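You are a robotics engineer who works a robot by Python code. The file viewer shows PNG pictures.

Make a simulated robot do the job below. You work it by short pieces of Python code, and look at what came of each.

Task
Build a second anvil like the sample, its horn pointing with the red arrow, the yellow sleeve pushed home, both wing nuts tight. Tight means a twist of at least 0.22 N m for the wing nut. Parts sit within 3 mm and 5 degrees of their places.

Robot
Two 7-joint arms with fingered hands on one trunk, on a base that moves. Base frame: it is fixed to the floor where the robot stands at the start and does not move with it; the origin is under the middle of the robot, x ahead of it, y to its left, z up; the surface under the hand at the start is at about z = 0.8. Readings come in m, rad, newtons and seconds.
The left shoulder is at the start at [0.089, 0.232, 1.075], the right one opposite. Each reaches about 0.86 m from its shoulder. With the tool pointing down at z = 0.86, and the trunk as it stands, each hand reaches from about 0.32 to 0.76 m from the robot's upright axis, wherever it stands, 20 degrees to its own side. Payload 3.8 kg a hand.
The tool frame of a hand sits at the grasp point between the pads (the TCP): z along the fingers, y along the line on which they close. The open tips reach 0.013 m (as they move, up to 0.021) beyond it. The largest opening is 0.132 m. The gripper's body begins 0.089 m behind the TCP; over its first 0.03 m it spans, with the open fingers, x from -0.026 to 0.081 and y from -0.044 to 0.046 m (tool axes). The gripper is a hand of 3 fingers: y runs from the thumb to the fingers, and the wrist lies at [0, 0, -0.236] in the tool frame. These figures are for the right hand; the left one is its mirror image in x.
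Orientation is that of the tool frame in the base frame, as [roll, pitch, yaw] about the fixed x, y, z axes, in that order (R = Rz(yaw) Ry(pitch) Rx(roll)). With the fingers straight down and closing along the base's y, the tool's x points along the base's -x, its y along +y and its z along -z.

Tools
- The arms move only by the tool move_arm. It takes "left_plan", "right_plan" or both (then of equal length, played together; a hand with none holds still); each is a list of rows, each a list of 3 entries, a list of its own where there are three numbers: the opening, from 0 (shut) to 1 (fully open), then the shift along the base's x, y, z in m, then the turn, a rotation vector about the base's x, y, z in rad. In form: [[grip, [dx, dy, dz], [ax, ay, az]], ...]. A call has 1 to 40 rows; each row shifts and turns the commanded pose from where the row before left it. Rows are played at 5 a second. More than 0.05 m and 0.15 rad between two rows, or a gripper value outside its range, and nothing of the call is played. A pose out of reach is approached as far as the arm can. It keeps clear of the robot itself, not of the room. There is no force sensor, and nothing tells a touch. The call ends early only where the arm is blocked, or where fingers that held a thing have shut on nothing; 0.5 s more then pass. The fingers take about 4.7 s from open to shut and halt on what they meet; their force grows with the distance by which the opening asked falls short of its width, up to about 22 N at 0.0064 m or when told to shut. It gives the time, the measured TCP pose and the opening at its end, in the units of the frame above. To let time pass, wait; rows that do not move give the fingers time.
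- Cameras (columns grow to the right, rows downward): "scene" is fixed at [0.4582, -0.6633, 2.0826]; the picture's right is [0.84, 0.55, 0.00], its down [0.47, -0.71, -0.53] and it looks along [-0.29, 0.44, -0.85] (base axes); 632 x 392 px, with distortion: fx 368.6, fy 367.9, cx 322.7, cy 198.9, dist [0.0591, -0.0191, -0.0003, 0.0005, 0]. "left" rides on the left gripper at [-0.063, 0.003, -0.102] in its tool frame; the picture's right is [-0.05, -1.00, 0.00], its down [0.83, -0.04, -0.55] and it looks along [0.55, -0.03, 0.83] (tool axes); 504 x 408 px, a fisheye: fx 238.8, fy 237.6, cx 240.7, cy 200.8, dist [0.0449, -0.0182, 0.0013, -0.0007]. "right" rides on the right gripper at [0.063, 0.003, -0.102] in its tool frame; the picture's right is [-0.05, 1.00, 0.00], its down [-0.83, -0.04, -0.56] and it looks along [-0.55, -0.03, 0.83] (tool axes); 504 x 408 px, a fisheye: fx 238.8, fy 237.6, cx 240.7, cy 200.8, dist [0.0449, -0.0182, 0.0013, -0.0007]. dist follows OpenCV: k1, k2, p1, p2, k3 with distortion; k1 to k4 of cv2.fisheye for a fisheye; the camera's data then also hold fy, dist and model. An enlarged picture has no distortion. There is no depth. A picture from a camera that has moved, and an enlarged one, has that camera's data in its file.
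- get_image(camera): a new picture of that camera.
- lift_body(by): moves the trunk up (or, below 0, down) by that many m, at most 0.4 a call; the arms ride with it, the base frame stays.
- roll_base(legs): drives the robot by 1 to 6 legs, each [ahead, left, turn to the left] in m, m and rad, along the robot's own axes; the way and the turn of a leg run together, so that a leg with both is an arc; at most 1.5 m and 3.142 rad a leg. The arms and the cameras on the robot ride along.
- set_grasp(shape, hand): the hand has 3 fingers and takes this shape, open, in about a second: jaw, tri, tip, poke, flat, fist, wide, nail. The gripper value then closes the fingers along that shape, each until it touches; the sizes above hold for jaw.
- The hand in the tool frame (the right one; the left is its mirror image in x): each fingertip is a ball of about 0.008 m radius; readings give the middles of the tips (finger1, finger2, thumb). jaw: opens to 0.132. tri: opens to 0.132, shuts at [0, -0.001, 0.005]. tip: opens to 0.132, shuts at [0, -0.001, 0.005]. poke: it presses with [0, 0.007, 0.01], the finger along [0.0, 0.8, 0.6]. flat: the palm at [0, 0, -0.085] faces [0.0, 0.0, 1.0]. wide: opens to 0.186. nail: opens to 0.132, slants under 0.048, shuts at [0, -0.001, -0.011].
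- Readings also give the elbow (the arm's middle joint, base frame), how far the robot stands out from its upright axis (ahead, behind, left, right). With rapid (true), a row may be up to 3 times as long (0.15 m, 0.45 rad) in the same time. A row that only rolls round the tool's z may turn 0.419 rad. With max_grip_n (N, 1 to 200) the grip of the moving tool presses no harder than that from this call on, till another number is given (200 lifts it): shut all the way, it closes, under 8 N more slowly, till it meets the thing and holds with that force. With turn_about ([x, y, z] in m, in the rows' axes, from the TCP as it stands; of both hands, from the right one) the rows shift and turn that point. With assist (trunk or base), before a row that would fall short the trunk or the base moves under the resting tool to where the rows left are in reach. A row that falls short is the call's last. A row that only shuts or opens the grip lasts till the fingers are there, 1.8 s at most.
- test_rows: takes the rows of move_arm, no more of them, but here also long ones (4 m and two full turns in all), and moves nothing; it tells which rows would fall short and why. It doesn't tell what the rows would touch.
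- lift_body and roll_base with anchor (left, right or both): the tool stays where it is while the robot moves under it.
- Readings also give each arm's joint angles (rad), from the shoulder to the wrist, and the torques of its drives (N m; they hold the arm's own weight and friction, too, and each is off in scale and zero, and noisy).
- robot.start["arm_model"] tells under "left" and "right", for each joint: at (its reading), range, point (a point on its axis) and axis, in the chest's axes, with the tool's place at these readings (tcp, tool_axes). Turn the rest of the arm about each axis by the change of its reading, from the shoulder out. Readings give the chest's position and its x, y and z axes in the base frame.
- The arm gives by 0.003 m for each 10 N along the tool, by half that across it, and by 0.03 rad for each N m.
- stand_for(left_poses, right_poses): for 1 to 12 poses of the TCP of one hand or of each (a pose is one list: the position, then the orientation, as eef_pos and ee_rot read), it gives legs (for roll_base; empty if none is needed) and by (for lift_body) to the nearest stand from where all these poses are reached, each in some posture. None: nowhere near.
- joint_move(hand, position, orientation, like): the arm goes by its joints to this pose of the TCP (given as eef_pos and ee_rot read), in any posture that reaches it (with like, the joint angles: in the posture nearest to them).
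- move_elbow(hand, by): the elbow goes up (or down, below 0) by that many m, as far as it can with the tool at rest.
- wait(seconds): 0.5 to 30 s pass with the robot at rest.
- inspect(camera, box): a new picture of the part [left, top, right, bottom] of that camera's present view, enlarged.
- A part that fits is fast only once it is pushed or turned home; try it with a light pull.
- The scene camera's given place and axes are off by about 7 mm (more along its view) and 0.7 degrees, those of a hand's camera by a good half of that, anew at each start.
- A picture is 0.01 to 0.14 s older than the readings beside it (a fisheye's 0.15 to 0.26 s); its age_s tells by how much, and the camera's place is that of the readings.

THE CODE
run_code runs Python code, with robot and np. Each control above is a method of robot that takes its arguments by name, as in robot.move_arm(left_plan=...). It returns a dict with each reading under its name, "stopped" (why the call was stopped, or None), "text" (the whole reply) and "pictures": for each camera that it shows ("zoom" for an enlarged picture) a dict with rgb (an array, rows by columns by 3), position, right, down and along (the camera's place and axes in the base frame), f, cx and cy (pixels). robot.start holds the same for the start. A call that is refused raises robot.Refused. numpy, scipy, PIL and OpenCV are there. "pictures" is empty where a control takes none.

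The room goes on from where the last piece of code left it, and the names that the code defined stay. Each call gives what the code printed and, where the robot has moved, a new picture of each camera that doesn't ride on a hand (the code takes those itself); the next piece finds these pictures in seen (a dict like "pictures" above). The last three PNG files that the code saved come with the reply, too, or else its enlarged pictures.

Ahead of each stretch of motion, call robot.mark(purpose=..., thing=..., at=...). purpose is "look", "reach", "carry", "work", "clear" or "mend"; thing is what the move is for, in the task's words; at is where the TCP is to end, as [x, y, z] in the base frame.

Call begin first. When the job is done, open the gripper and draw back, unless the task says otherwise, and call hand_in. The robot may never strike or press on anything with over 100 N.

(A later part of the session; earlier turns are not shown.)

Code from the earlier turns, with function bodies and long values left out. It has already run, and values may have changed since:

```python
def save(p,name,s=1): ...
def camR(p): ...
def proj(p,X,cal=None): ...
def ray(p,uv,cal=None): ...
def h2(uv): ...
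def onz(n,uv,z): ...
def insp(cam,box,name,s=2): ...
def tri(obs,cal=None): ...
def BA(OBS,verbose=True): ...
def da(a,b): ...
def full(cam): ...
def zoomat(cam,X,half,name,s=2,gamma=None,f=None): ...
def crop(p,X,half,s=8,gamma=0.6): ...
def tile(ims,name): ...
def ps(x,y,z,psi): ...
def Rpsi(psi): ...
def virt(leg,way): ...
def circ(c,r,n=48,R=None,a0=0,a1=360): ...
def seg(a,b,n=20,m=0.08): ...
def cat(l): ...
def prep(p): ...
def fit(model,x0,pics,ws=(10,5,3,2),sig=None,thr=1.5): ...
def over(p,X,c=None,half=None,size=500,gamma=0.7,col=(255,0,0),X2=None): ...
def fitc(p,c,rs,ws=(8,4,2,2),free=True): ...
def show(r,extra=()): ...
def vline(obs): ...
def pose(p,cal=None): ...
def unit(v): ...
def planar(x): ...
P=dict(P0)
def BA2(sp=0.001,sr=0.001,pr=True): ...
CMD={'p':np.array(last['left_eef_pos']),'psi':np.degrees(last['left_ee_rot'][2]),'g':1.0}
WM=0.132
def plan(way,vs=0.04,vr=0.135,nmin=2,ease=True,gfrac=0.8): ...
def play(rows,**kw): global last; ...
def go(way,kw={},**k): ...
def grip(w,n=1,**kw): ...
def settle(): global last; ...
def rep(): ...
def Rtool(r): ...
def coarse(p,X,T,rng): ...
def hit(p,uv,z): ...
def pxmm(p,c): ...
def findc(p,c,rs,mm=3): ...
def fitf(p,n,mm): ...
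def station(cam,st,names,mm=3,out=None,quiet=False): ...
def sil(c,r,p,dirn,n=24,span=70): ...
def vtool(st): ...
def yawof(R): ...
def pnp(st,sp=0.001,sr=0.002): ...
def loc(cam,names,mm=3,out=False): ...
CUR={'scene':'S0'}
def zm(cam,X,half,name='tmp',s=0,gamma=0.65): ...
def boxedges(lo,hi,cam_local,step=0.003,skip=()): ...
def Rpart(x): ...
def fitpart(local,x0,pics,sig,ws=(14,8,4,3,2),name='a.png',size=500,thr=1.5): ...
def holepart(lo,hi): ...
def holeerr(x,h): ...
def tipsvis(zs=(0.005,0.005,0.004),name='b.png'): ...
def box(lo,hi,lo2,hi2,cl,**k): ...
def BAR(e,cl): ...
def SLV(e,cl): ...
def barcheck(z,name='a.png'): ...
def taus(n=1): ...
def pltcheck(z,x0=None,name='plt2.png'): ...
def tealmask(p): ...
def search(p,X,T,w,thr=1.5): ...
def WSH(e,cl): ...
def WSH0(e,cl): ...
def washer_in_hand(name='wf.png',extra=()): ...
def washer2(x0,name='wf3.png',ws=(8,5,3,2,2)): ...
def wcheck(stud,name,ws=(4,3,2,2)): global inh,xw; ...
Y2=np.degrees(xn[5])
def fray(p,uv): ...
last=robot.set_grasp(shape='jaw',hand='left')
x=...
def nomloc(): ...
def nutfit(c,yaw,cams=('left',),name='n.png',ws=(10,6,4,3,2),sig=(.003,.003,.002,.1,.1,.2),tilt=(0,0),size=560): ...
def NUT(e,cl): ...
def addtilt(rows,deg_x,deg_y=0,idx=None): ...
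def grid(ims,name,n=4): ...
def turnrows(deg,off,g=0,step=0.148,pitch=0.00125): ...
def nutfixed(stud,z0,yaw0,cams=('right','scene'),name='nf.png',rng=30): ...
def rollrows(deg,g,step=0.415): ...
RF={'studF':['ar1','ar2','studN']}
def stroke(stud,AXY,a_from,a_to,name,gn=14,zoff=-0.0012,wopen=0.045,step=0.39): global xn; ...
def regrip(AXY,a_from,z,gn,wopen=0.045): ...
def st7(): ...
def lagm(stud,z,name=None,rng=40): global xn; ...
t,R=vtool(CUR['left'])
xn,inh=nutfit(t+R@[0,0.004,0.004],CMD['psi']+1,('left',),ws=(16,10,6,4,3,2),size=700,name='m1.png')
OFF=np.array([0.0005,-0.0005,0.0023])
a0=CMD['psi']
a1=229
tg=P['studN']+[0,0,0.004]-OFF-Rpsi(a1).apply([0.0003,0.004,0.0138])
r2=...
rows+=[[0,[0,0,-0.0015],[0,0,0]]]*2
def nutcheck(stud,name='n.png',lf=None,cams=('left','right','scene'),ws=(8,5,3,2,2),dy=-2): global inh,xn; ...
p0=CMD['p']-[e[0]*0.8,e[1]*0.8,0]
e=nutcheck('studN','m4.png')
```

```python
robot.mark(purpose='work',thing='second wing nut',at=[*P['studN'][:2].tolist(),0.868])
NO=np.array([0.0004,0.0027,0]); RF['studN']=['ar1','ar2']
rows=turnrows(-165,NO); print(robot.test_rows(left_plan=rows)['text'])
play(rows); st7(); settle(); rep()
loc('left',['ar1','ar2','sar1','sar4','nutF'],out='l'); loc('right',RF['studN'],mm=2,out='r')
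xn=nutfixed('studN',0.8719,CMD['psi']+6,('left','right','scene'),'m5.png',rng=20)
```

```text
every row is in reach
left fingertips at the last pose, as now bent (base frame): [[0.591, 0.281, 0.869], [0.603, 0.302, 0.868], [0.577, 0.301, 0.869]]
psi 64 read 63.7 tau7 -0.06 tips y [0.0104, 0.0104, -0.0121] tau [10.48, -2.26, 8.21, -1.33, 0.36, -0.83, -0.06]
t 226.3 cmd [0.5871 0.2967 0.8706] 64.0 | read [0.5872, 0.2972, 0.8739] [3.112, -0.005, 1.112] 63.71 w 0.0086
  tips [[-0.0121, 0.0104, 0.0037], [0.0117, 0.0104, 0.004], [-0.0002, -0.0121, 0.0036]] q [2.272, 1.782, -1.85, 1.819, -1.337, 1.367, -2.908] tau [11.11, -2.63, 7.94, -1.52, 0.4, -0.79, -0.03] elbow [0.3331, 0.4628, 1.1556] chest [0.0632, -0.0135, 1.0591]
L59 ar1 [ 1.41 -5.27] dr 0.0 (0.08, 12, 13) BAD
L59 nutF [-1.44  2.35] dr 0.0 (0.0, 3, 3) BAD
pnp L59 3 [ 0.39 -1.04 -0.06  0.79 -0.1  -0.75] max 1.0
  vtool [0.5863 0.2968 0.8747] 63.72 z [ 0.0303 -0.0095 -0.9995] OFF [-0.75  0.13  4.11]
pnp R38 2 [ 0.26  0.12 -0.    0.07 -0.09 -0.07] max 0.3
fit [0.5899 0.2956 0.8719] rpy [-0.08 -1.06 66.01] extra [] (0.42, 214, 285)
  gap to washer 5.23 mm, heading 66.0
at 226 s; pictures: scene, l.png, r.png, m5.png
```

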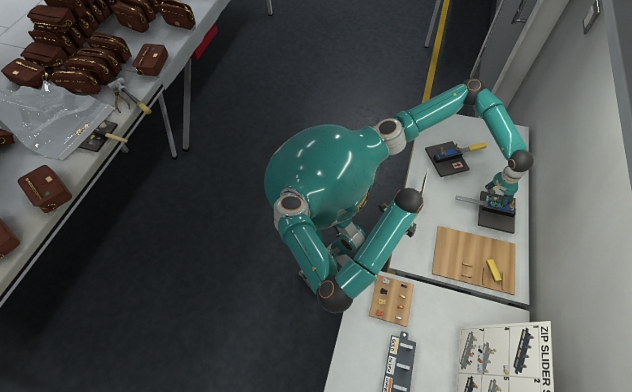

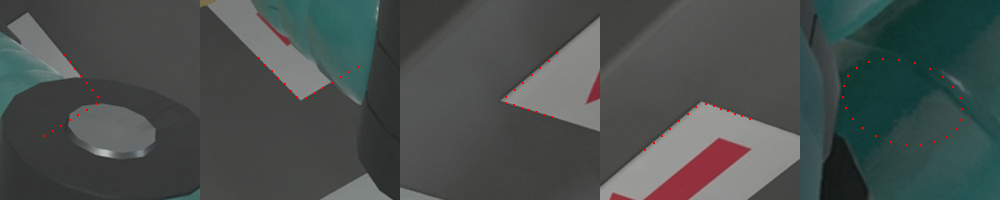

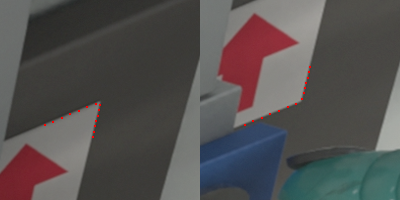

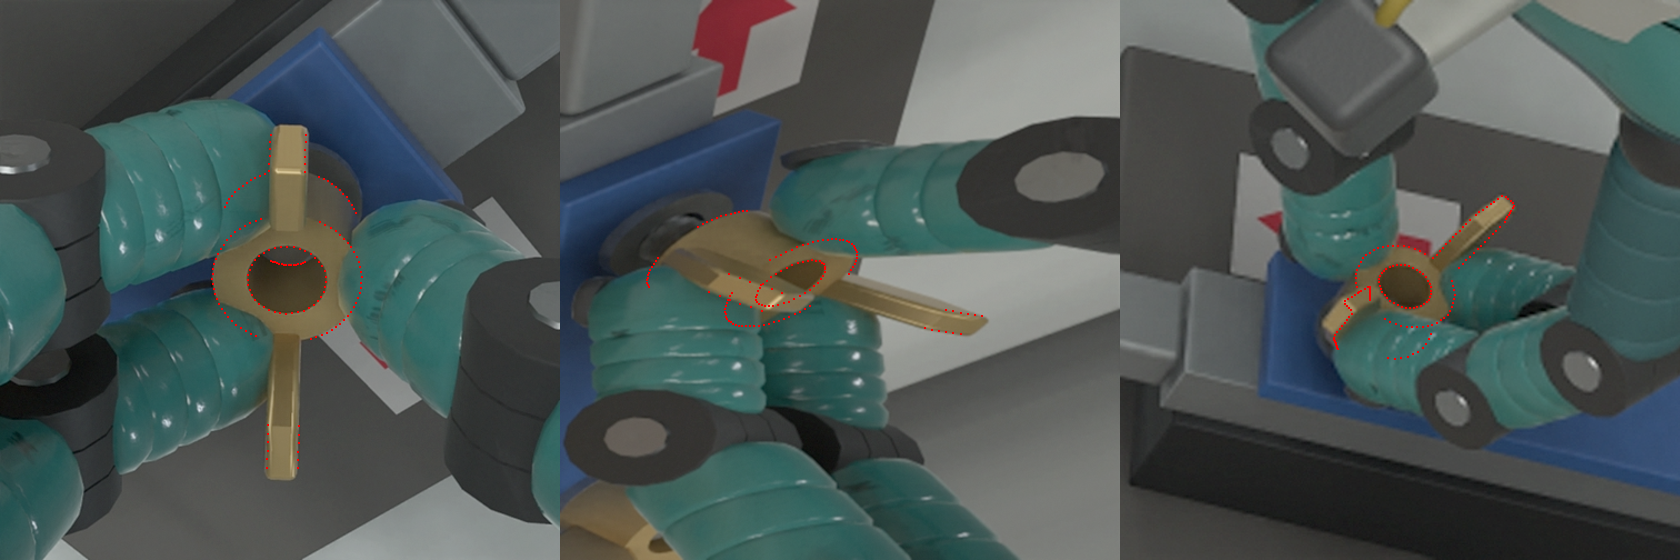

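```python
AXN=P['studN'][:2]+[-0.0005,0.0002]; TURNED=226.2-66.0
g=0.045/WM
rows=[[g,[0,0,0],[0,0,0]]]+addtilt([[g,(np.r_[AXN,xn[2]-0.0018]-CMD['p']).tolist(),[0,0,0.12]]],1.8); TILT=[0,0]
rows+=rollrows(400-CMD['psi']-np.degrees(0.12),g)
play(rows); settle(); rep()
loc('left',['nutF','ar1','ar2','ar3','ar4']); loc('right',RF['studN'],mm=2)
t,R=vtool(CUR['left']); s_=R.T@(P['studN']-t); print('stud in tool',s_*1e3)
xn=nutfixed('studN',xn[2],426,('left','right','scene'),'m6.png',rng=16)
assert abs(np.degrees(xn[5])-426)<10 and abs(xn[2]-0.8719)<0.0005 and np.hypot(s_[0],s_[1]-0.0012)<0.0016
h0=np.degrees(xn[5]); TURNED-=h0-426
play([[0,[0,0,0],[0,0,0]]]*2+rollrows(62-CMD['psi'],0,0.39),max_grip_n=14); st7(); settle()
loc('right',RF['studN'],mm=2); xn=nutfixed('studN',xn[2]-0.0012,CMD['psi']+16,('right','scene'),'m7.png',rng=30); TURNED+=h0-np.degrees(xn[5]); print(TURNED)
```

```text
t 231.4 cmd [0.5893 0.2957 0.8701] 400.0 | read [0.5893, 0.2933, 0.8714] [-3.141, -0.003, 0.693] 39.71 w 0.0448
  tips [[-0.0116, 0.0302, 0.0054], [0.0113, 0.0306, 0.0056], [0.0004, -0.031, 0.0044]] q [2.443, 1.742, -2.058, 1.784, -1.302, 1.353, 2.939] tau [12.34, -3.11, 7.94, -2.3, 0.04, -0.11, -0.03] elbow [0.3417, 0.4546, 1.1655] chest [0.0636, -0.0137, 1.0588]
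L60 ar2 [-0.1   0.09] dr 0.0 (0.04, 14, 14) BAD
pnp L60 4 [-0.11 -1.04  0.85 -0.39 -0.86  1.28] max 1.0
  vtool [0.5891 0.2958 0.8737] 39.81 z [ 0.0038  0.001  -1.    ] OFF [-0.26  0.06  3.57]
pnp R39 2 [ 0.33  0.19 -0.03  0.01  0.24 -0.18] max 0.4
stud in tool [0.3845 0.6659 9.7534]
fit [0.5899 0.2957 0.8718] rpy [ -0.3   -0.62 424.75] extra [] (0.56, 343, 499)
  gap to washer 5.09 mm, heading 424.7
psi 62 read 61.8 tau7 -0.07 tips y [0.0122, 0.006, -0.0138] tau [14.13, -2.27, 10.36, -2.05, 0.5, -0.57, -0.07]
pnp R40 2 [ 0.34 -0.49 -0.47 -1.49 -0.3  -0.79] max 0.7
fit [0.5899 0.2957 0.8708] rpy [-0.19  0.15 80.03] extra [] (0.55, 147, 201)
  gap to washer 4.10 mm, heading 80.0
506.1676571787183
at 238 s; pictures: scene, m6.png, m7.png
```

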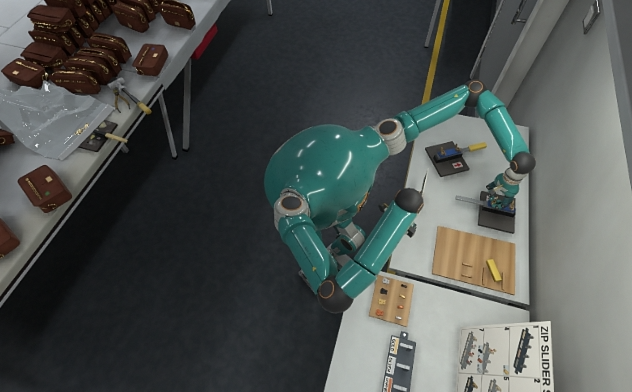

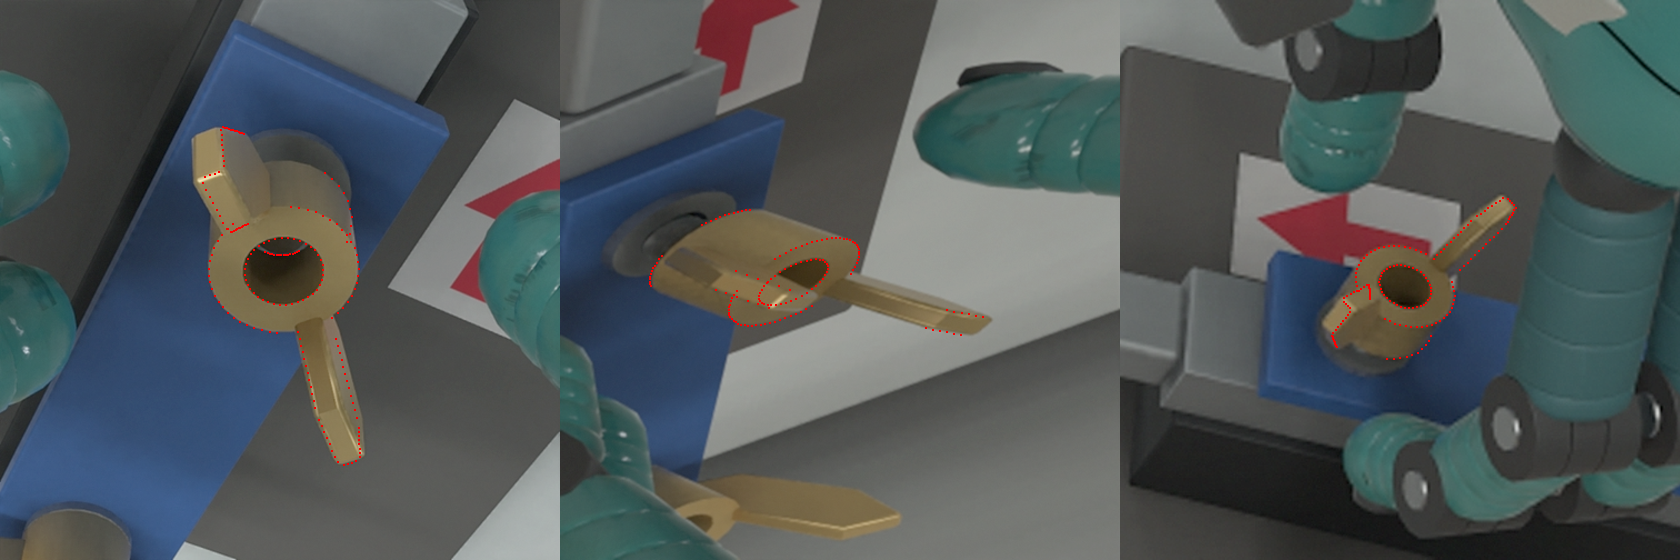

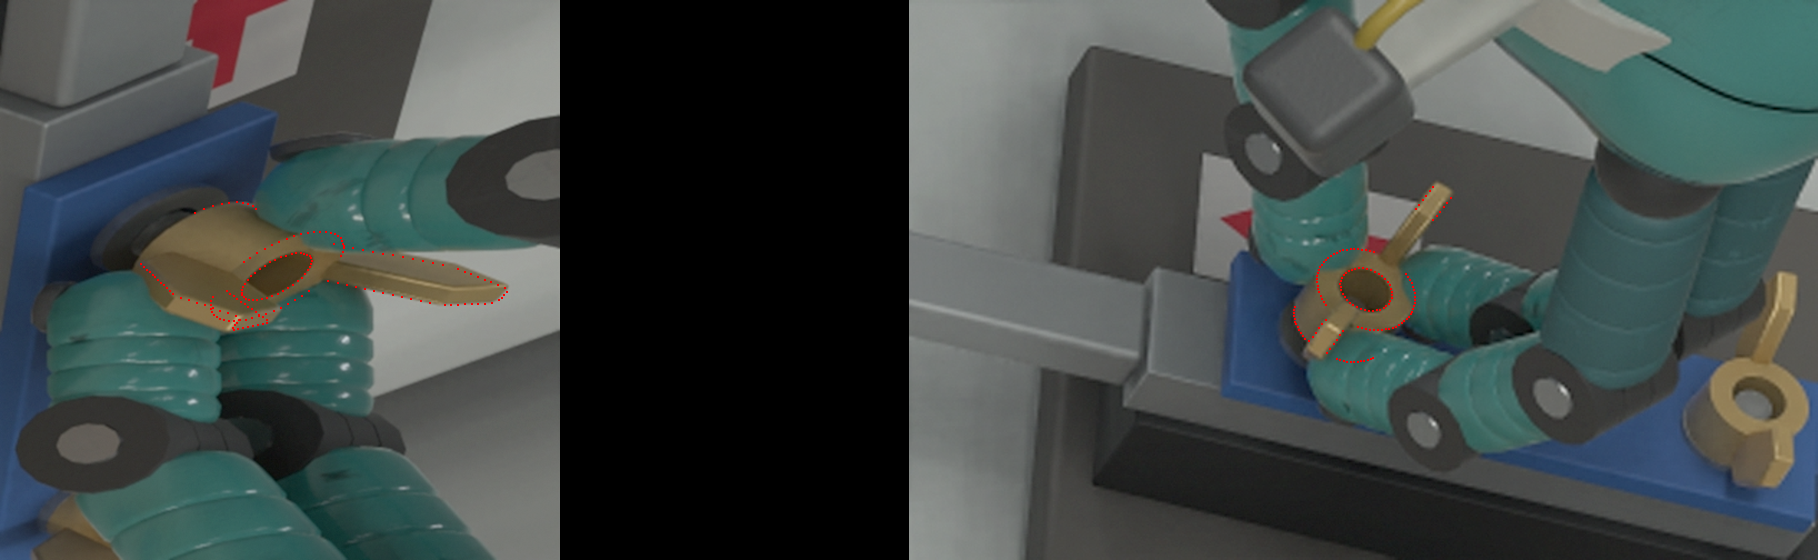

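```python
def strokeN(a_from,a_to,name):
    global xn,TURNED
    h=np.degrees(xn[5]); h+=180*np.round((a_from+10-h)/180); print('nut heading',round(h,1),'hand',a_from); assert -5<h-a_from<42
    play(regrip(AXN,a_from,max(xn[2]-0.0018,0.8668),14)+rollrows(a_to-a_from,0,0.39),max_grip_n=14); st7(); t7=last['left_joint torques'][6]; settle()
    loc('right',RF['studN'],mm=2); z0=xn[2]
    xn=nutfixed('studN',z0-0.00125*(h-a_to-10)/360,a_to+20,('right','scene'),name,rng=30); d=h-np.degrees(xn[5]); TURNED+=d; print('turned',round(TURNED))
    assert t7>-0.12 and abs((z0-xn[2])-d/360*0.00125)<0.0004
strokeN(400,62,'t1.png')
strokeN(np.degrees(xn[5])+180,62,'t2.png')
strokeN(400,62,'t3.png')
```

```text
nut heading 440.0 hand 400
psi 62 read 62.1 tau7 0.02 tips y [0.016, 0.0074, -0.0138] tau [14.21, -0.92, 9.25, -2.44, 0.07, -0.32, 0.02]
pnp R41 2 [ 0.25 -0.61 -0.48 -1.58 -0.47 -0.81] max 0.8
fit [0.5899 0.2958 0.8695] rpy [-0.53  0.4  91.61] extra [] (0.47, 159, 206)
  gap to washer 2.84 mm, heading 91.6
turned 855
nut heading 271.6 hand 271.60919369950665
psi 62 read 62.0 tau7 -0.01 tips y [0.0102, 0.0065, -0.0126] tau [13.61, -2.86, 10.14, -1.69, 0.4, -0.6, -0.01]
pnp R42 2 [ 0.41 -0.46 -0.53 -1.61 -0.25 -0.76] max 0.8
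fit [0.5898 0.2958 0.8689] rpy [-0.01  0.11 72.08] extra [] (0.71, 127, 194)
  gap to washer 2.20 mm, heading 72.1
turned 1054
nut heading 432.1 hand 400
psi 62 read 62.3 tau7 -0.05 tips y [0.0118, 0.0047, -0.0117] tau [13.02, -3.47, 9.56, -1.59, 0.79, -0.69, -0.05]
pnp R43 2 [ 0.21 -0.61 -0.43 -1.44 -0.6  -0.73] max 0.7
fit [0.5899 0.2955 0.8679] rpy [-0.25  0.14 80.64] extra [] (0.47, 135, 180)
  gap to washer 1.18 mm, heading 80.6
turned 1406
at 269 s; pictures: scene, t1.png, t2.png, t3.png
```

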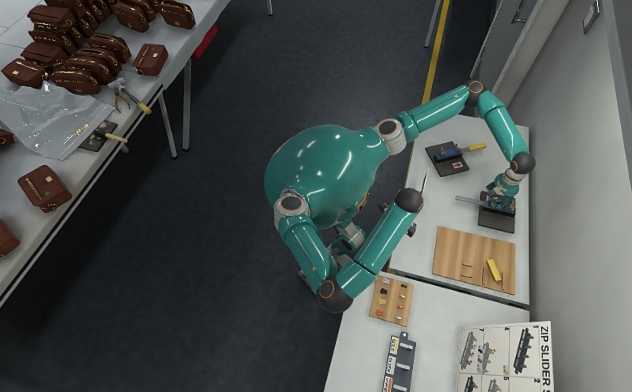

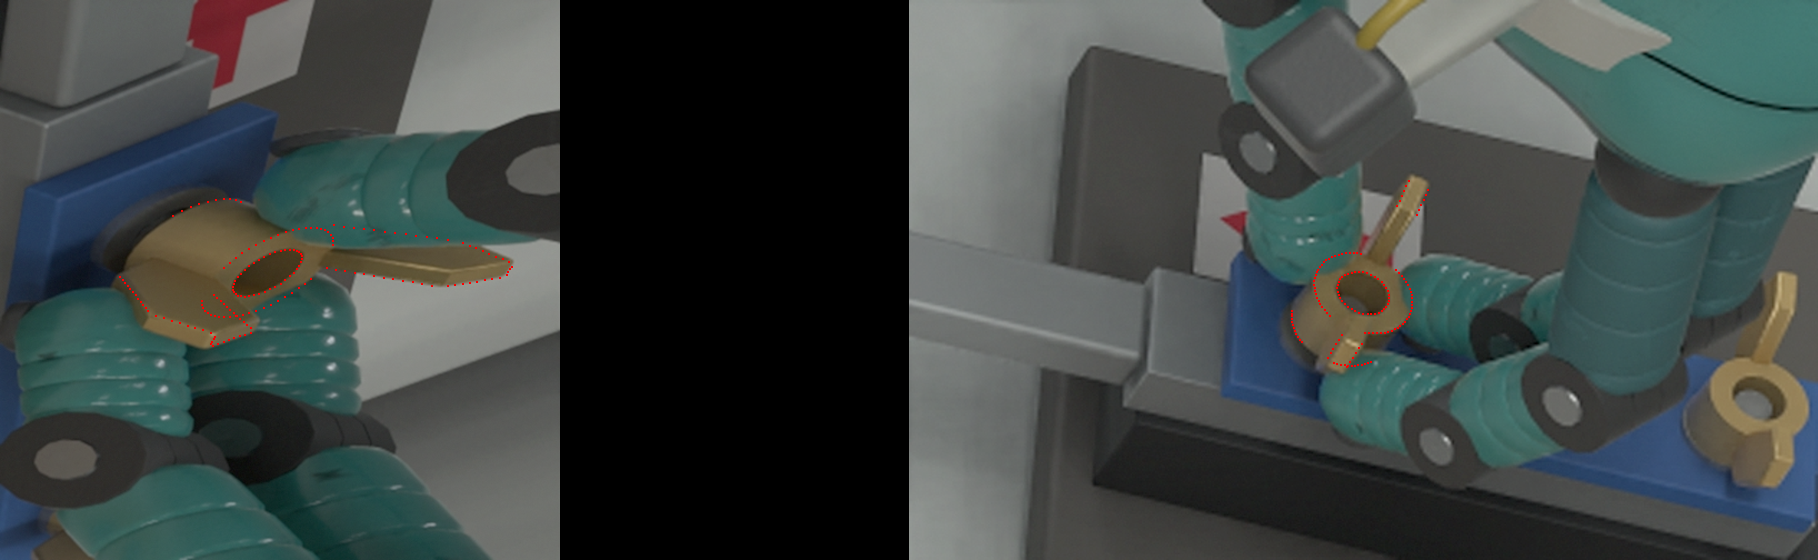

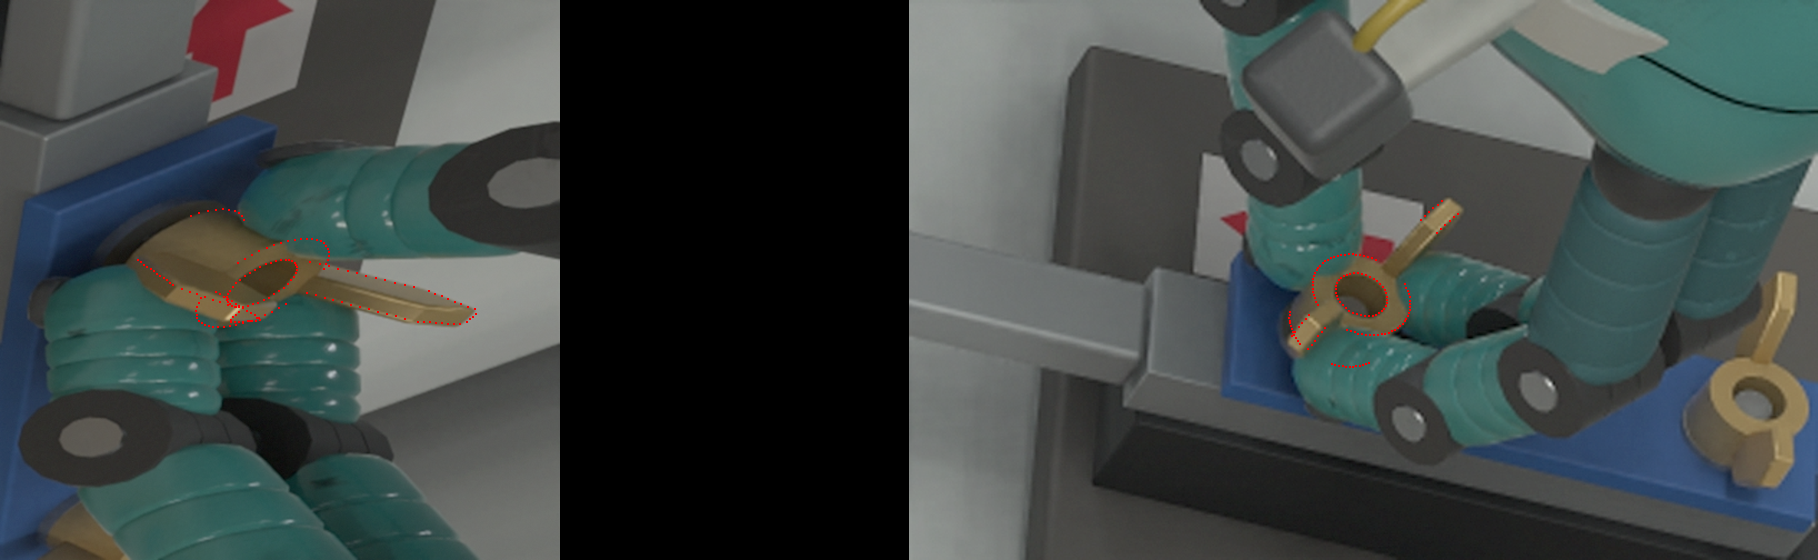

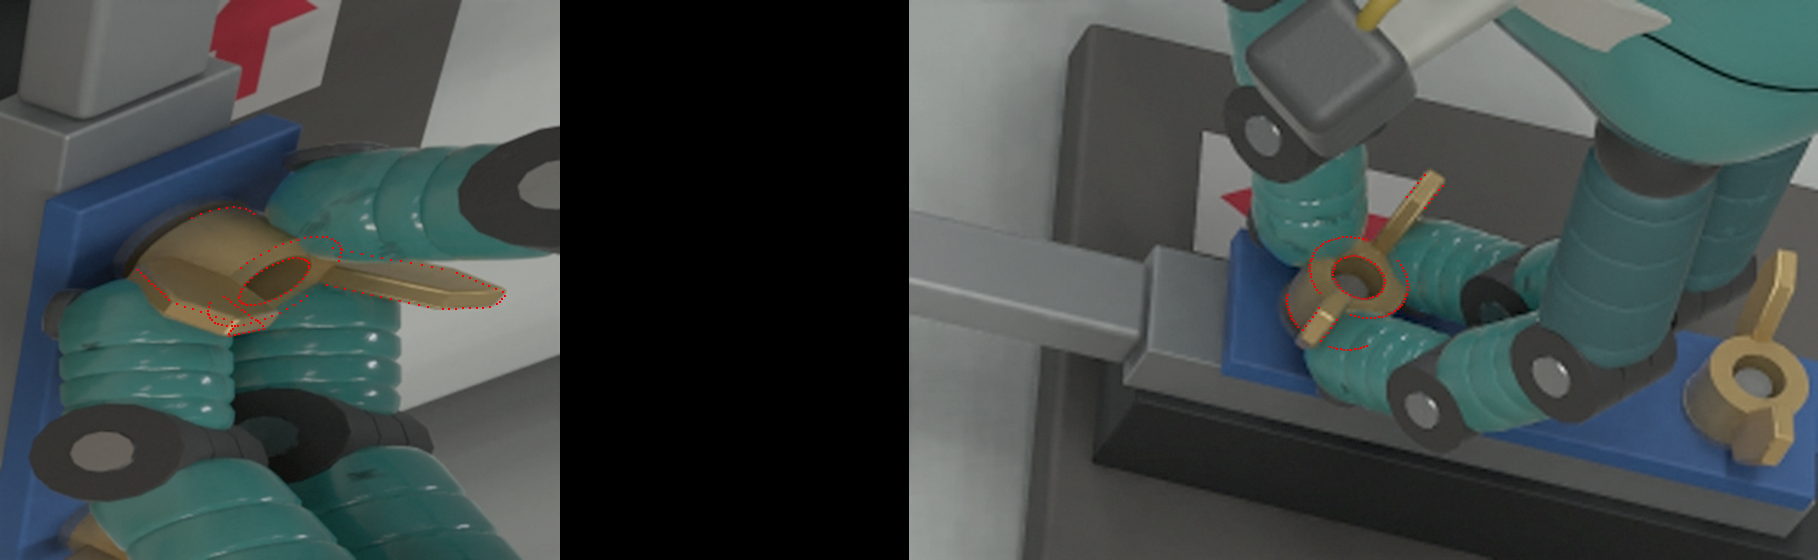

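```python
strokeN(400,62,'t4.png')
h=np.degrees(xn[5])+180
play(regrip(AXN,h,0.8665,200)+rollrows(-69,0),max_grip_n=200); st7()
while CMD['psi']>74:
    play(rollrows(-23 if last['left_joint torques'][6]>-0.13 and CMD['psi']>86 else -12,0)); st7()
    if last['left_joint torques'][6]<-0.29: break
settle(); st7(); loc('right',RF['studN'],mm=2)
lagm('studN',0.8661,'t5.png')
xn=nutfixed('studN',0.8661,np.degrees(xn[5]),('right','scene'),'t6.png',rng=8); print(TURNED+h-np.degrees(xn[5]))
```

```text
nut heading 440.6 hand 400
psi 62 read 62.0 tau7 0.02 tips y [0.014, 0.0058, -0.0118] tau [14.07, -4.16, 10.5, -1.82, 0.63, -1.24, 0.02]
pnp R44 2 [ 0.21 -0.63 -0.49 -1.6  -0.51 -0.72] max 0.8
fit [0.5896 0.2956 0.8666] rpy [ 1.81 -0.08 81.84] extra [] (0.69, 123, 183)
  gap to washer -0.12 mm, heading 81.8
turned 1764
psi 193 read 192.6 tau7 -0.01 tips y [0.0077, 0.0068, -0.0136] tau [13.47, -1.57, 9.5, -2.4, -0.07, -0.39, -0.01]
psi 170 read 170.1 tau7 -0.08 tips y [0.0077, 0.0071, -0.0136] tau [13.0, -3.88, 9.51, -2.52, 0.11, -0.8, -0.08]
psi 147 read 146.8 tau7 -0.12 tips y [0.0077, 0.0057, -0.0136] tau [13.61, -2.66, 9.94, -2.18, 0.16, -1.0, -0.12]
psi 124 read 123.9 tau7 -0.19 tips y [0.0087, 0.0049, -0.0136] tau [12.99, -2.74, 9.6, -2.09, 0.3, -1.04, -0.19]
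psi 112 read 112.2 tau7 -0.13 tips y [0.0087, 0.003, -0.0078] tau [11.41, -4.45, 7.95, -0.06, 1.59, -0.5, -0.13]
psi 100 read 100.3 tau7 -0.26 tips y [0.0095, 0.0011, -0.0078] tau [10.75, -4.41, 7.86, -1.1, 0.63, -0.81, -0.26]
psi 88 read 88.2 tau7 -0.36 tips y [0.0113, 0.0011, -0.0078] tau [9.54, -3.87, 6.83, -1.04, 0.49, -0.57, -0.36]
psi 88 read 88.4 tau7 -0.32 tips y [0.0113, 0.0011, -0.0078] tau [9.95, -3.49, 6.73, -0.76, 0.48, -0.57, -0.32]
pnp R45 2 [0.45 0.67 0.07 0.54 0.82 0.28] max 0.8
    nut heading 110.0 lag 22.2
fit [0.5898 0.2956 0.8659] rpy [ -0.14   0.44 105.86] extra [] (0.69, 111, 176)
  gap to washer -0.80 mm, heading 105.9
1920.3421663158106
at 292 s; pictures: scene, t4.png, t5.png, t6.png
```

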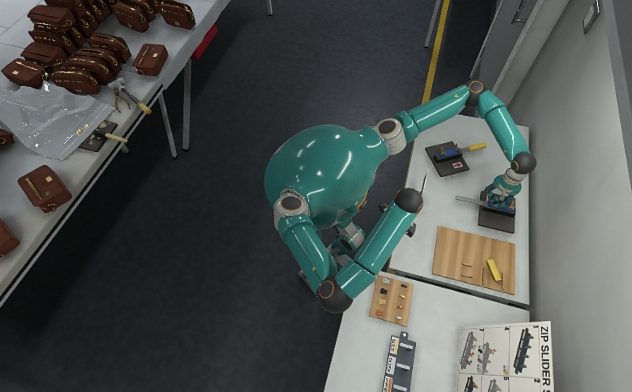

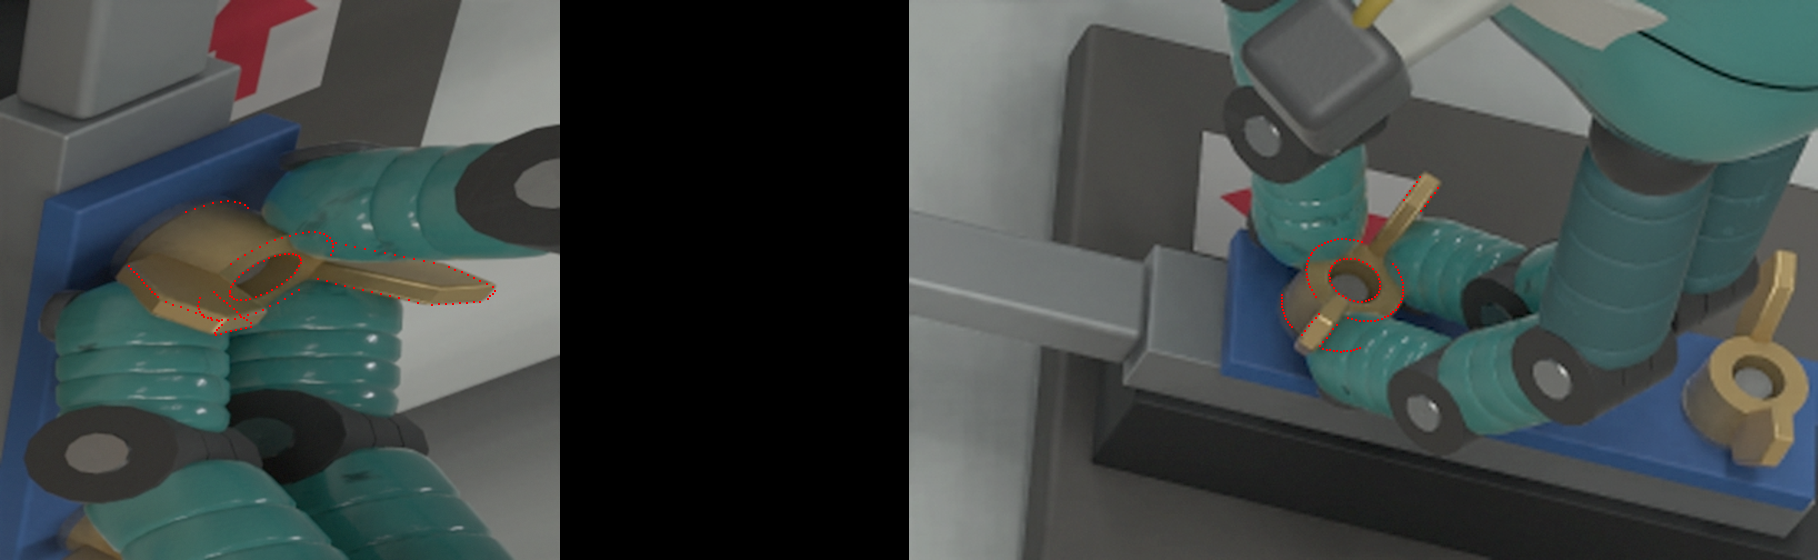

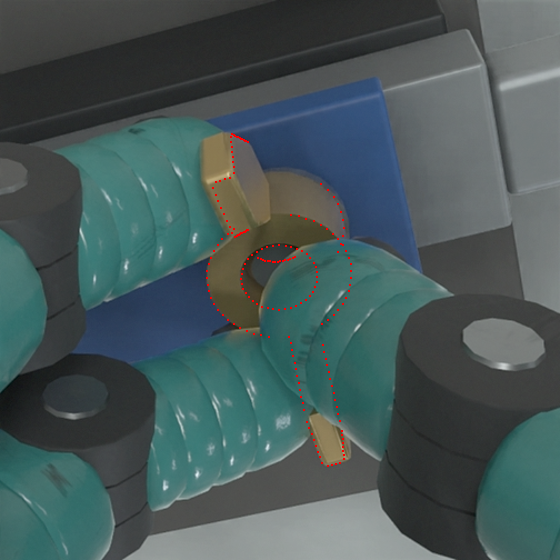

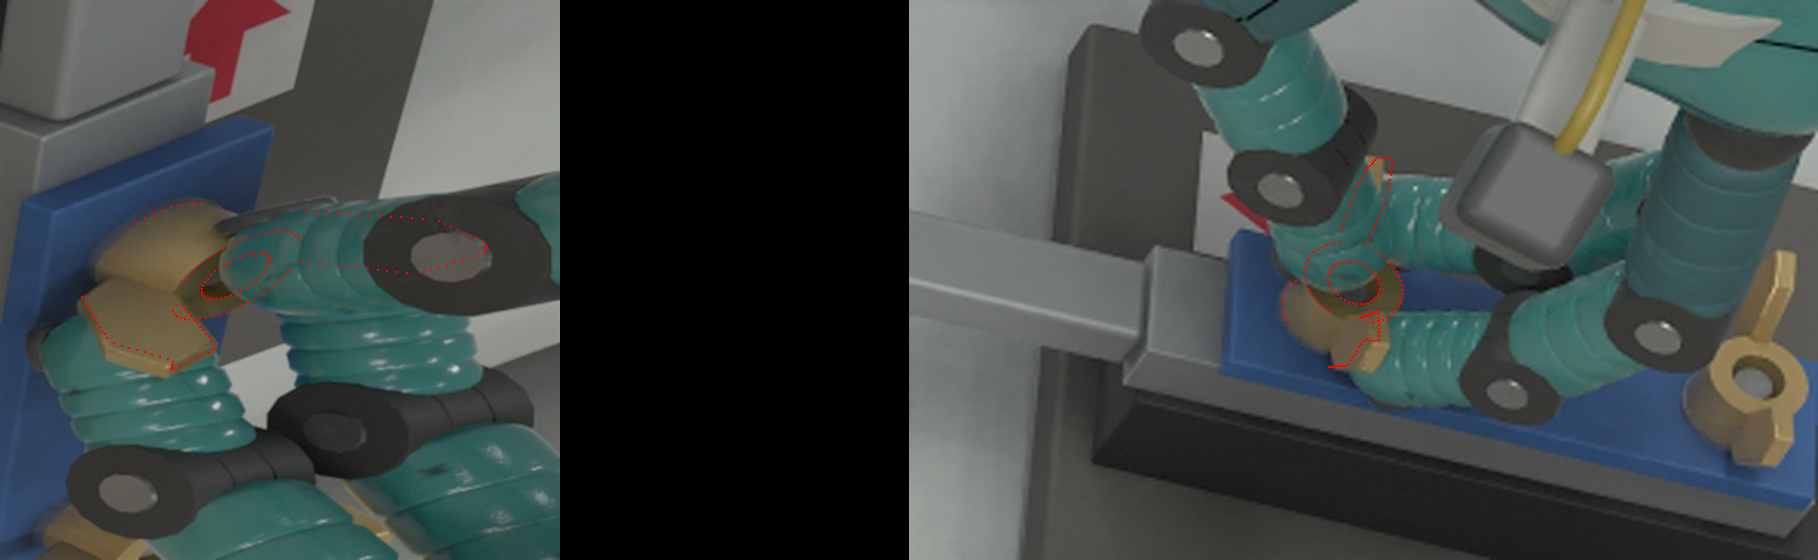

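```python
import inspect as _i
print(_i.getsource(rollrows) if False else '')
print(CMD)
play(rollrows(-10,0)); st7()
print(CMD)
```

```text
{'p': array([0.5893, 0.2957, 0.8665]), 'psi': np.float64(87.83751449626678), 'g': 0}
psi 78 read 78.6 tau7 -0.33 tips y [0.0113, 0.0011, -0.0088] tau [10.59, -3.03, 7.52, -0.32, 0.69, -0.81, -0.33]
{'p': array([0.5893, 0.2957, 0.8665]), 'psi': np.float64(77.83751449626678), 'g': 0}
at 293 s; pictures: scene
```

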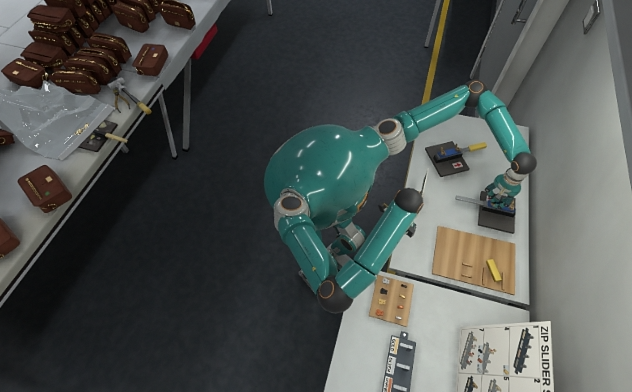

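```python
print(last['text'] if 'text' in last else last.keys())
a=zm('right',np.array([0.5898,0.2955,0.866]),0.04,'a.png',4)
b=zm('left',np.array([0.5898,0.2955,0.866]),0.035,'b.png',4)
```

```text
clock: 292.8
left_eef_pos: [0.5915, 0.2958, 0.8717]
left_ee_rot: [-3.141, -0.004, 1.371]
left_width: 0.0049
left_shape: jaw
left_fingertips: [[-0.0114, 0.0113, 0.0073], [0.0126, 0.0011, 0.0019], [-0.0003, -0.0088, 0.0003]]
left_joint angles: [2.3, 1.745, -1.892, 1.775, -1.316, 1.386, -2.662]
left_joint torques: [10.59, -3.03, 7.52, -0.32, 0.69, -0.81, -0.33]
left_elbow: [0.3427, 0.4553, 1.1587]
right_eef_pos: [0.3648, -0.1431, 1.0392]
right_ee_rot: [-3.141, 0.001, 2.894]
right_width: 0.1321
right_shape: jaw
right_fingertips: [[0.0119, 0.0739, 0.0051], [-0.012, 0.0741, 0.0053], [0.0003, -0.0748, 0.0041]]
right_joint angles: [2.201, 0.871, -0.878, 1.981, 2.026, -1.936, 0.171]
right_joint torques: [10.93, 3.91, 4.13, -2.67, -0.07, 0.15, 0.1]
right_elbow: [0.3183, -0.4135, 1.1561]
left joints allow a turn about the tool's z of: [0.349, -5.585]
trunk travel left (down, up): [-0.358, 0.123]
robot x, y, heading: [0.0181, -0.0029, -0.248]
stands out: [0.533, 0.28, 0.598, 0.395]
chest position: [0.0644, -0.0138, 1.0558]
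chest axes: [[0.8539, -0.2129, -0.4749], [0.2419, 0.9703, -0.0001], [0.4608, -0.1148, 0.8801]]
Traceback (most recent call last):
  File "code101", line 2, in <module>
    a=zm('right',np.array([0.5898,0.2955,0.866]),0.04,'a.png',4)
  File "code26", line 16, in zm
    p=zoomat(cam,X,half,name,s,gamma); p['st']=CUR[cam]; return p
  File "code7", line 8, in zoomat
    p=insp(cam,[max(0,u-half),max(0,v-half),min(W,u+half),min(H,v+half)],name,0)
  File "code5", line 32, in insp
    r=robot.inspect(camera=cam,box=[int(round(b)) for b in box]); p=r['pictures']['zoom']; p['cam']=cam; Z[name]=p
Refused: the box must be [left, top, right, bottom]
at 293 s; pictures: none, as the robot has not moved
```

```python
a=zm('right',np.array([0.5898,0.2955,0.866]),25,'a.png')
b=zm('left',np.array([0.5898,0.2955,0.866]),70,'b.png')
```

```text
at 293 s; pictures: 1331_zoom.png, 1333_zoom.png
```

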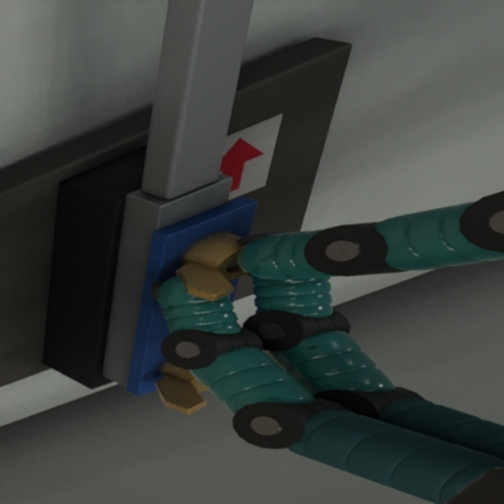

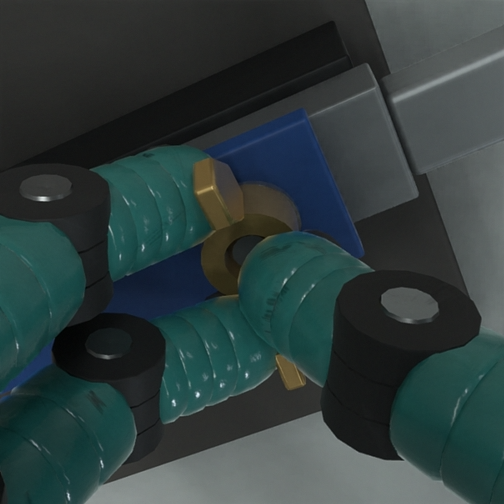

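```python
ts=[]
for i in range(8):
    r=robot.get_image(camera='left')
    ts.append(r.get('left_joint torques'))
print(r.keys())
print(ts)
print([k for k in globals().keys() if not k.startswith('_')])
import inspect as _i
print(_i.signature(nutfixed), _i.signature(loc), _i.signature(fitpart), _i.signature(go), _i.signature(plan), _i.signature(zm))
```

```text
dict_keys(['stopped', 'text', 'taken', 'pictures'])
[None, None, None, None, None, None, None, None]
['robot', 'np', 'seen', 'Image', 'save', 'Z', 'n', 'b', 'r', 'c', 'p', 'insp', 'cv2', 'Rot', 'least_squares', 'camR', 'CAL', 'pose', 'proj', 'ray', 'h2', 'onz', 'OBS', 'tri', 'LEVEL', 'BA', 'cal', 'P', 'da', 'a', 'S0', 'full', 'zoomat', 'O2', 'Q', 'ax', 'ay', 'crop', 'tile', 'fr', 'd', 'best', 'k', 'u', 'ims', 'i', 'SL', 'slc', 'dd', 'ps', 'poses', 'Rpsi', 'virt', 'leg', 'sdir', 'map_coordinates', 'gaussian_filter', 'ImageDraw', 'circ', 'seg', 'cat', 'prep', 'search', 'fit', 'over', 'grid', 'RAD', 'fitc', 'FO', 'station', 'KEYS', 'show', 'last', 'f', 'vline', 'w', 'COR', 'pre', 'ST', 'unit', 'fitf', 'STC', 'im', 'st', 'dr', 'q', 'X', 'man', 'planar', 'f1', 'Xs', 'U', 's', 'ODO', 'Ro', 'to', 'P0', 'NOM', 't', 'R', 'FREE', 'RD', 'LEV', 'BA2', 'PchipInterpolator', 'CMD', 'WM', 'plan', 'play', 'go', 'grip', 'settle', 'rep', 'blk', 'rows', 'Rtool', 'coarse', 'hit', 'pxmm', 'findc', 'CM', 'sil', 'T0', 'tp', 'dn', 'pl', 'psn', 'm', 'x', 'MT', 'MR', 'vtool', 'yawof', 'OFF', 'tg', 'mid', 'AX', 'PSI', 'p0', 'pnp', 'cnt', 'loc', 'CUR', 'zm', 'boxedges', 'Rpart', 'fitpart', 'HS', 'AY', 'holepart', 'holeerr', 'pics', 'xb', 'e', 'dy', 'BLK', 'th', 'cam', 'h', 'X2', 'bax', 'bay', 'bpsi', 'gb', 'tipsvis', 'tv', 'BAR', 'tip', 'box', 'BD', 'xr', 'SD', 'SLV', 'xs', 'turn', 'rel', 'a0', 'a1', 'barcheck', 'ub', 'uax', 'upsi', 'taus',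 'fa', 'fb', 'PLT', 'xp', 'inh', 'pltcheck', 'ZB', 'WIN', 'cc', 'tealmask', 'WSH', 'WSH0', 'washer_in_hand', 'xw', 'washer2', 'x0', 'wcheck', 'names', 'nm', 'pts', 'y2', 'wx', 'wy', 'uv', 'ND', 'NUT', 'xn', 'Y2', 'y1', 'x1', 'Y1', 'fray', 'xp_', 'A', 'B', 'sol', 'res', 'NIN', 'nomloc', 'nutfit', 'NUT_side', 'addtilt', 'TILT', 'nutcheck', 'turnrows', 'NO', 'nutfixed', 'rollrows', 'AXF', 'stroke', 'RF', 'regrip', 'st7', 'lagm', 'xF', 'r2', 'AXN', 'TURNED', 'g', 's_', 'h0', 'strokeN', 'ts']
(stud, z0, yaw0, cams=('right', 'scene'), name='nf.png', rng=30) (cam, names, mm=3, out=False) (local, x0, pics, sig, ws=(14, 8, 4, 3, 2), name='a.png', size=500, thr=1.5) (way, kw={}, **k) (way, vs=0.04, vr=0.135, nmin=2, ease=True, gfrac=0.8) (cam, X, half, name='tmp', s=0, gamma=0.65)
at 293 s; pictures: none, as the robot has not moved
```

```python
print(taus if len(str(taus))<2000 else str(taus)[:2000])
try:
    loc('right',['ar1','ar2'])
except Exception as e: print(e)
x=nutfixed(P['studN'],0.8662,108,cams=('right',),name='nf.png',rng=15)
print(x)
```

```text
<function taus at 0x7fd7e7c8d8a0>
pnp R46 2 [0.24 0.51 0.06 0.44 0.73 0.29] max 0.6
Traceback (most recent call last):
  File "code104", line 5, in <module>
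    x=nutfixed(P['studN'],0.8662,108,cams=('right',),name='nf.png',rng=15)
  File "code79", line 6, in nutfixed
    c=np.r_[P[stud][:2],z0]; pics=[zm(k,c+[0,0,0.002],{'left':56,'right':10,'scene':9}[k]) for k in cams]
            ~^^^^^^
TypeError: unhashable type: 'numpy.ndarray'
at 293 s; pictures: 1343_zoom.png, 1344_zoom.png
```

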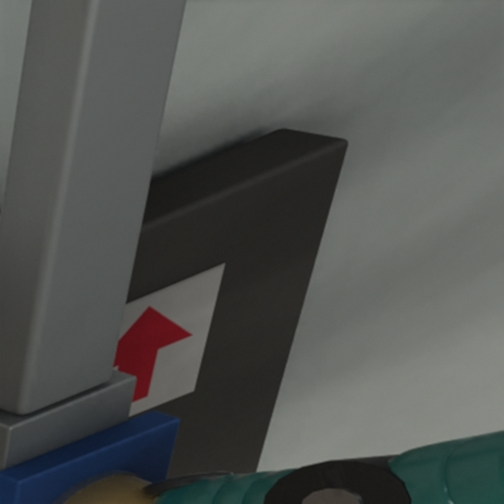

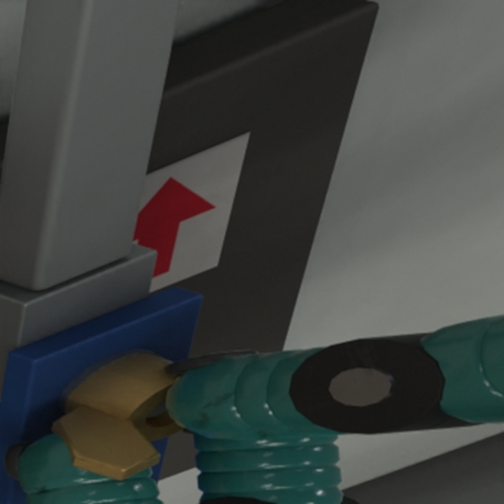

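```python
nomloc()
x=nutfixed('studN',0.8662,108,cams=('right',),name='nf.png',rng=15)
print(x)
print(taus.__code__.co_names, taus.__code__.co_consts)
b=zm('left',np.array([0.5898,0.2955,0.866]),45,'b.png')
```

```text
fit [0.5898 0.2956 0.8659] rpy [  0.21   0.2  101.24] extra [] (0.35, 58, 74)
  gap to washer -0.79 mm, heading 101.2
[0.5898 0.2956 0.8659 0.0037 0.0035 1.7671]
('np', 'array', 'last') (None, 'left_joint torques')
at 293 s; pictures: nf.png
```

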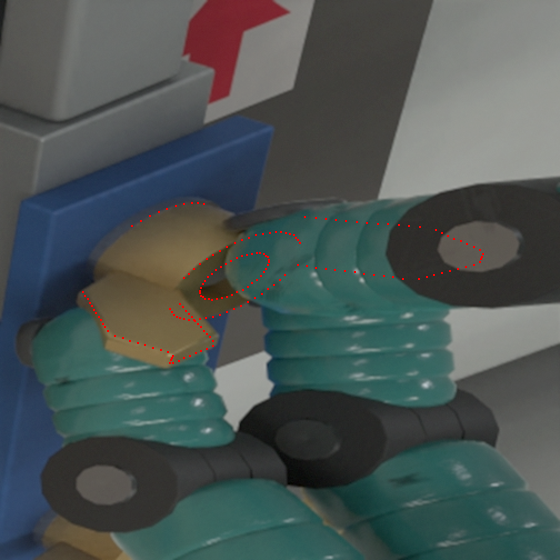

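```python
print(robot.start['left_joint torques'], robot.start['left_ee_rot'])
for nm_ in ['r','r2','res','st','S0']:
    v=globals().get(nm_)
    if isinstance(v,dict) and 'left_joint torques' in v: print(nm_, v.get('clock'), v['left_joint torques'])
settle(); st7()
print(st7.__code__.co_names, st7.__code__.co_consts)
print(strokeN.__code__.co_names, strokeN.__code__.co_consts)
```

```text
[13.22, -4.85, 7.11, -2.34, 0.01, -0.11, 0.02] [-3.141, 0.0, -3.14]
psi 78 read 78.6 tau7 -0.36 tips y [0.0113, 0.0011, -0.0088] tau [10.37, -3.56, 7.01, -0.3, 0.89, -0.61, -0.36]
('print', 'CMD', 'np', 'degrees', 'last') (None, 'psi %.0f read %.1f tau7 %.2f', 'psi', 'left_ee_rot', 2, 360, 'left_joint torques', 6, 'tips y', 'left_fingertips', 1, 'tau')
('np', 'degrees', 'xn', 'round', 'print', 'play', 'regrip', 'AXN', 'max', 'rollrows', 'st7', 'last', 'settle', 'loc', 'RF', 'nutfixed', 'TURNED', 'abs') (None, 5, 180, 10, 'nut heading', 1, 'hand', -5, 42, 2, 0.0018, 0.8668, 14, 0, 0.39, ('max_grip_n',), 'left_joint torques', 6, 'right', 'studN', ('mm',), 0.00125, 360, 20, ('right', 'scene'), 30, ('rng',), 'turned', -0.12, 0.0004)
at 293 s; pictures: scene
```

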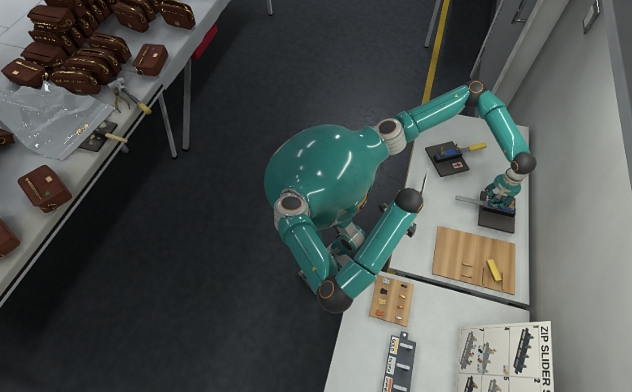

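```python
play(rollrows(-8,0)); st7()
x=nutfixed('studN',0.8660,98,cams=('right',),name='nf.png',rng=15)
```

```text
psi 70 read 70.6 tau7 -0.46 tips y [0.0113, 0.0011, -0.0088] tau [9.5, -3.17, 6.78, -0.1, 0.89, -0.43, -0.46]
fit [0.5896 0.2956 0.866 ] rpy [ 0.31  0.12 95.53] extra [] (0.37, 63, 79)
  gap to washer -0.69 mm, heading 95.5
at 294 s; pictures: scene, nf.png
```

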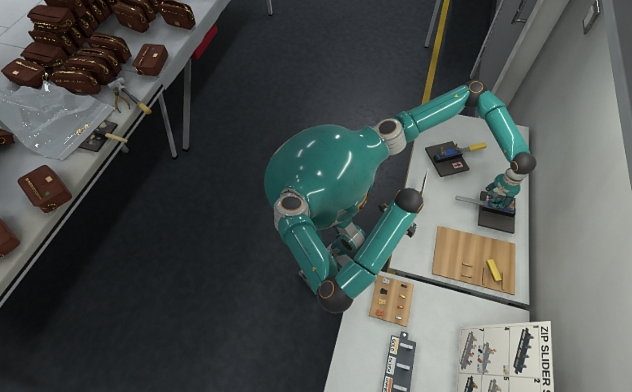

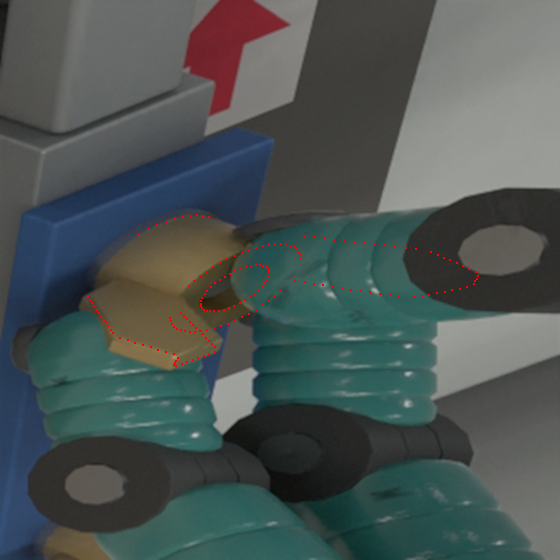

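```python
p0_=CMD['p'].copy()
robot.mark(purpose='clear',thing='wing nut',at=[float(p0_[0]),float(p0_[1]),0.895])
play([[0.028/WM,[0,0,0.002],[0,0,0.08]],[0.032/WM,[0,0,0],[0,0,0]]]); st7()
sc=np.array([0.6919,0.0592,0.8252])
robot.mark(purpose='reach',thing='yellow sleeve',at=[0.6919,0.0592,0.822])
p1=CMD['p'].copy()
way=[(p1+[0,0,0.028],CMD['psi']+4,0.032),(p1+[0.008,-0.025,0.052],CMD['psi']+12,0.036),(np.array([0.675,0.10,0.905]),124,0.04),(np.array([0.691,0.059,0.862]),131.5,0.04)]
rows=plan(way) if False else None
go(way); settle(); rep()
full('left')
```

```text
psi 74 read 74.6 tau7 0.02 tips y [0.0239, 0.0242, -0.0248] tau [11.64, -1.85, 7.95, -2.12, 0.0, -0.18, 0.02]
t 299.0 cmd [0.691 0.059 0.862] 131.5 | read [0.6913, 0.0571, 0.8636] [3.139, -0.005, 2.301] 131.84 w 0.0383
  tips [[-0.0112, 0.027, 0.0059], [0.0124, 0.0282, 0.0047], [-0.0001, -0.0286, 0.0038]] q [2.271, 0.979, -1.883, 1.189, -1.124, 1.339, -1.593] tau [24.11, 3.38, 6.83, -2.99, 0.01, -0.12, -0.02] elbow [0.4706, 0.2514, 1.1551] chest [0.0636, -0.014, 1.06]
at 299 s; pictures: scene
```

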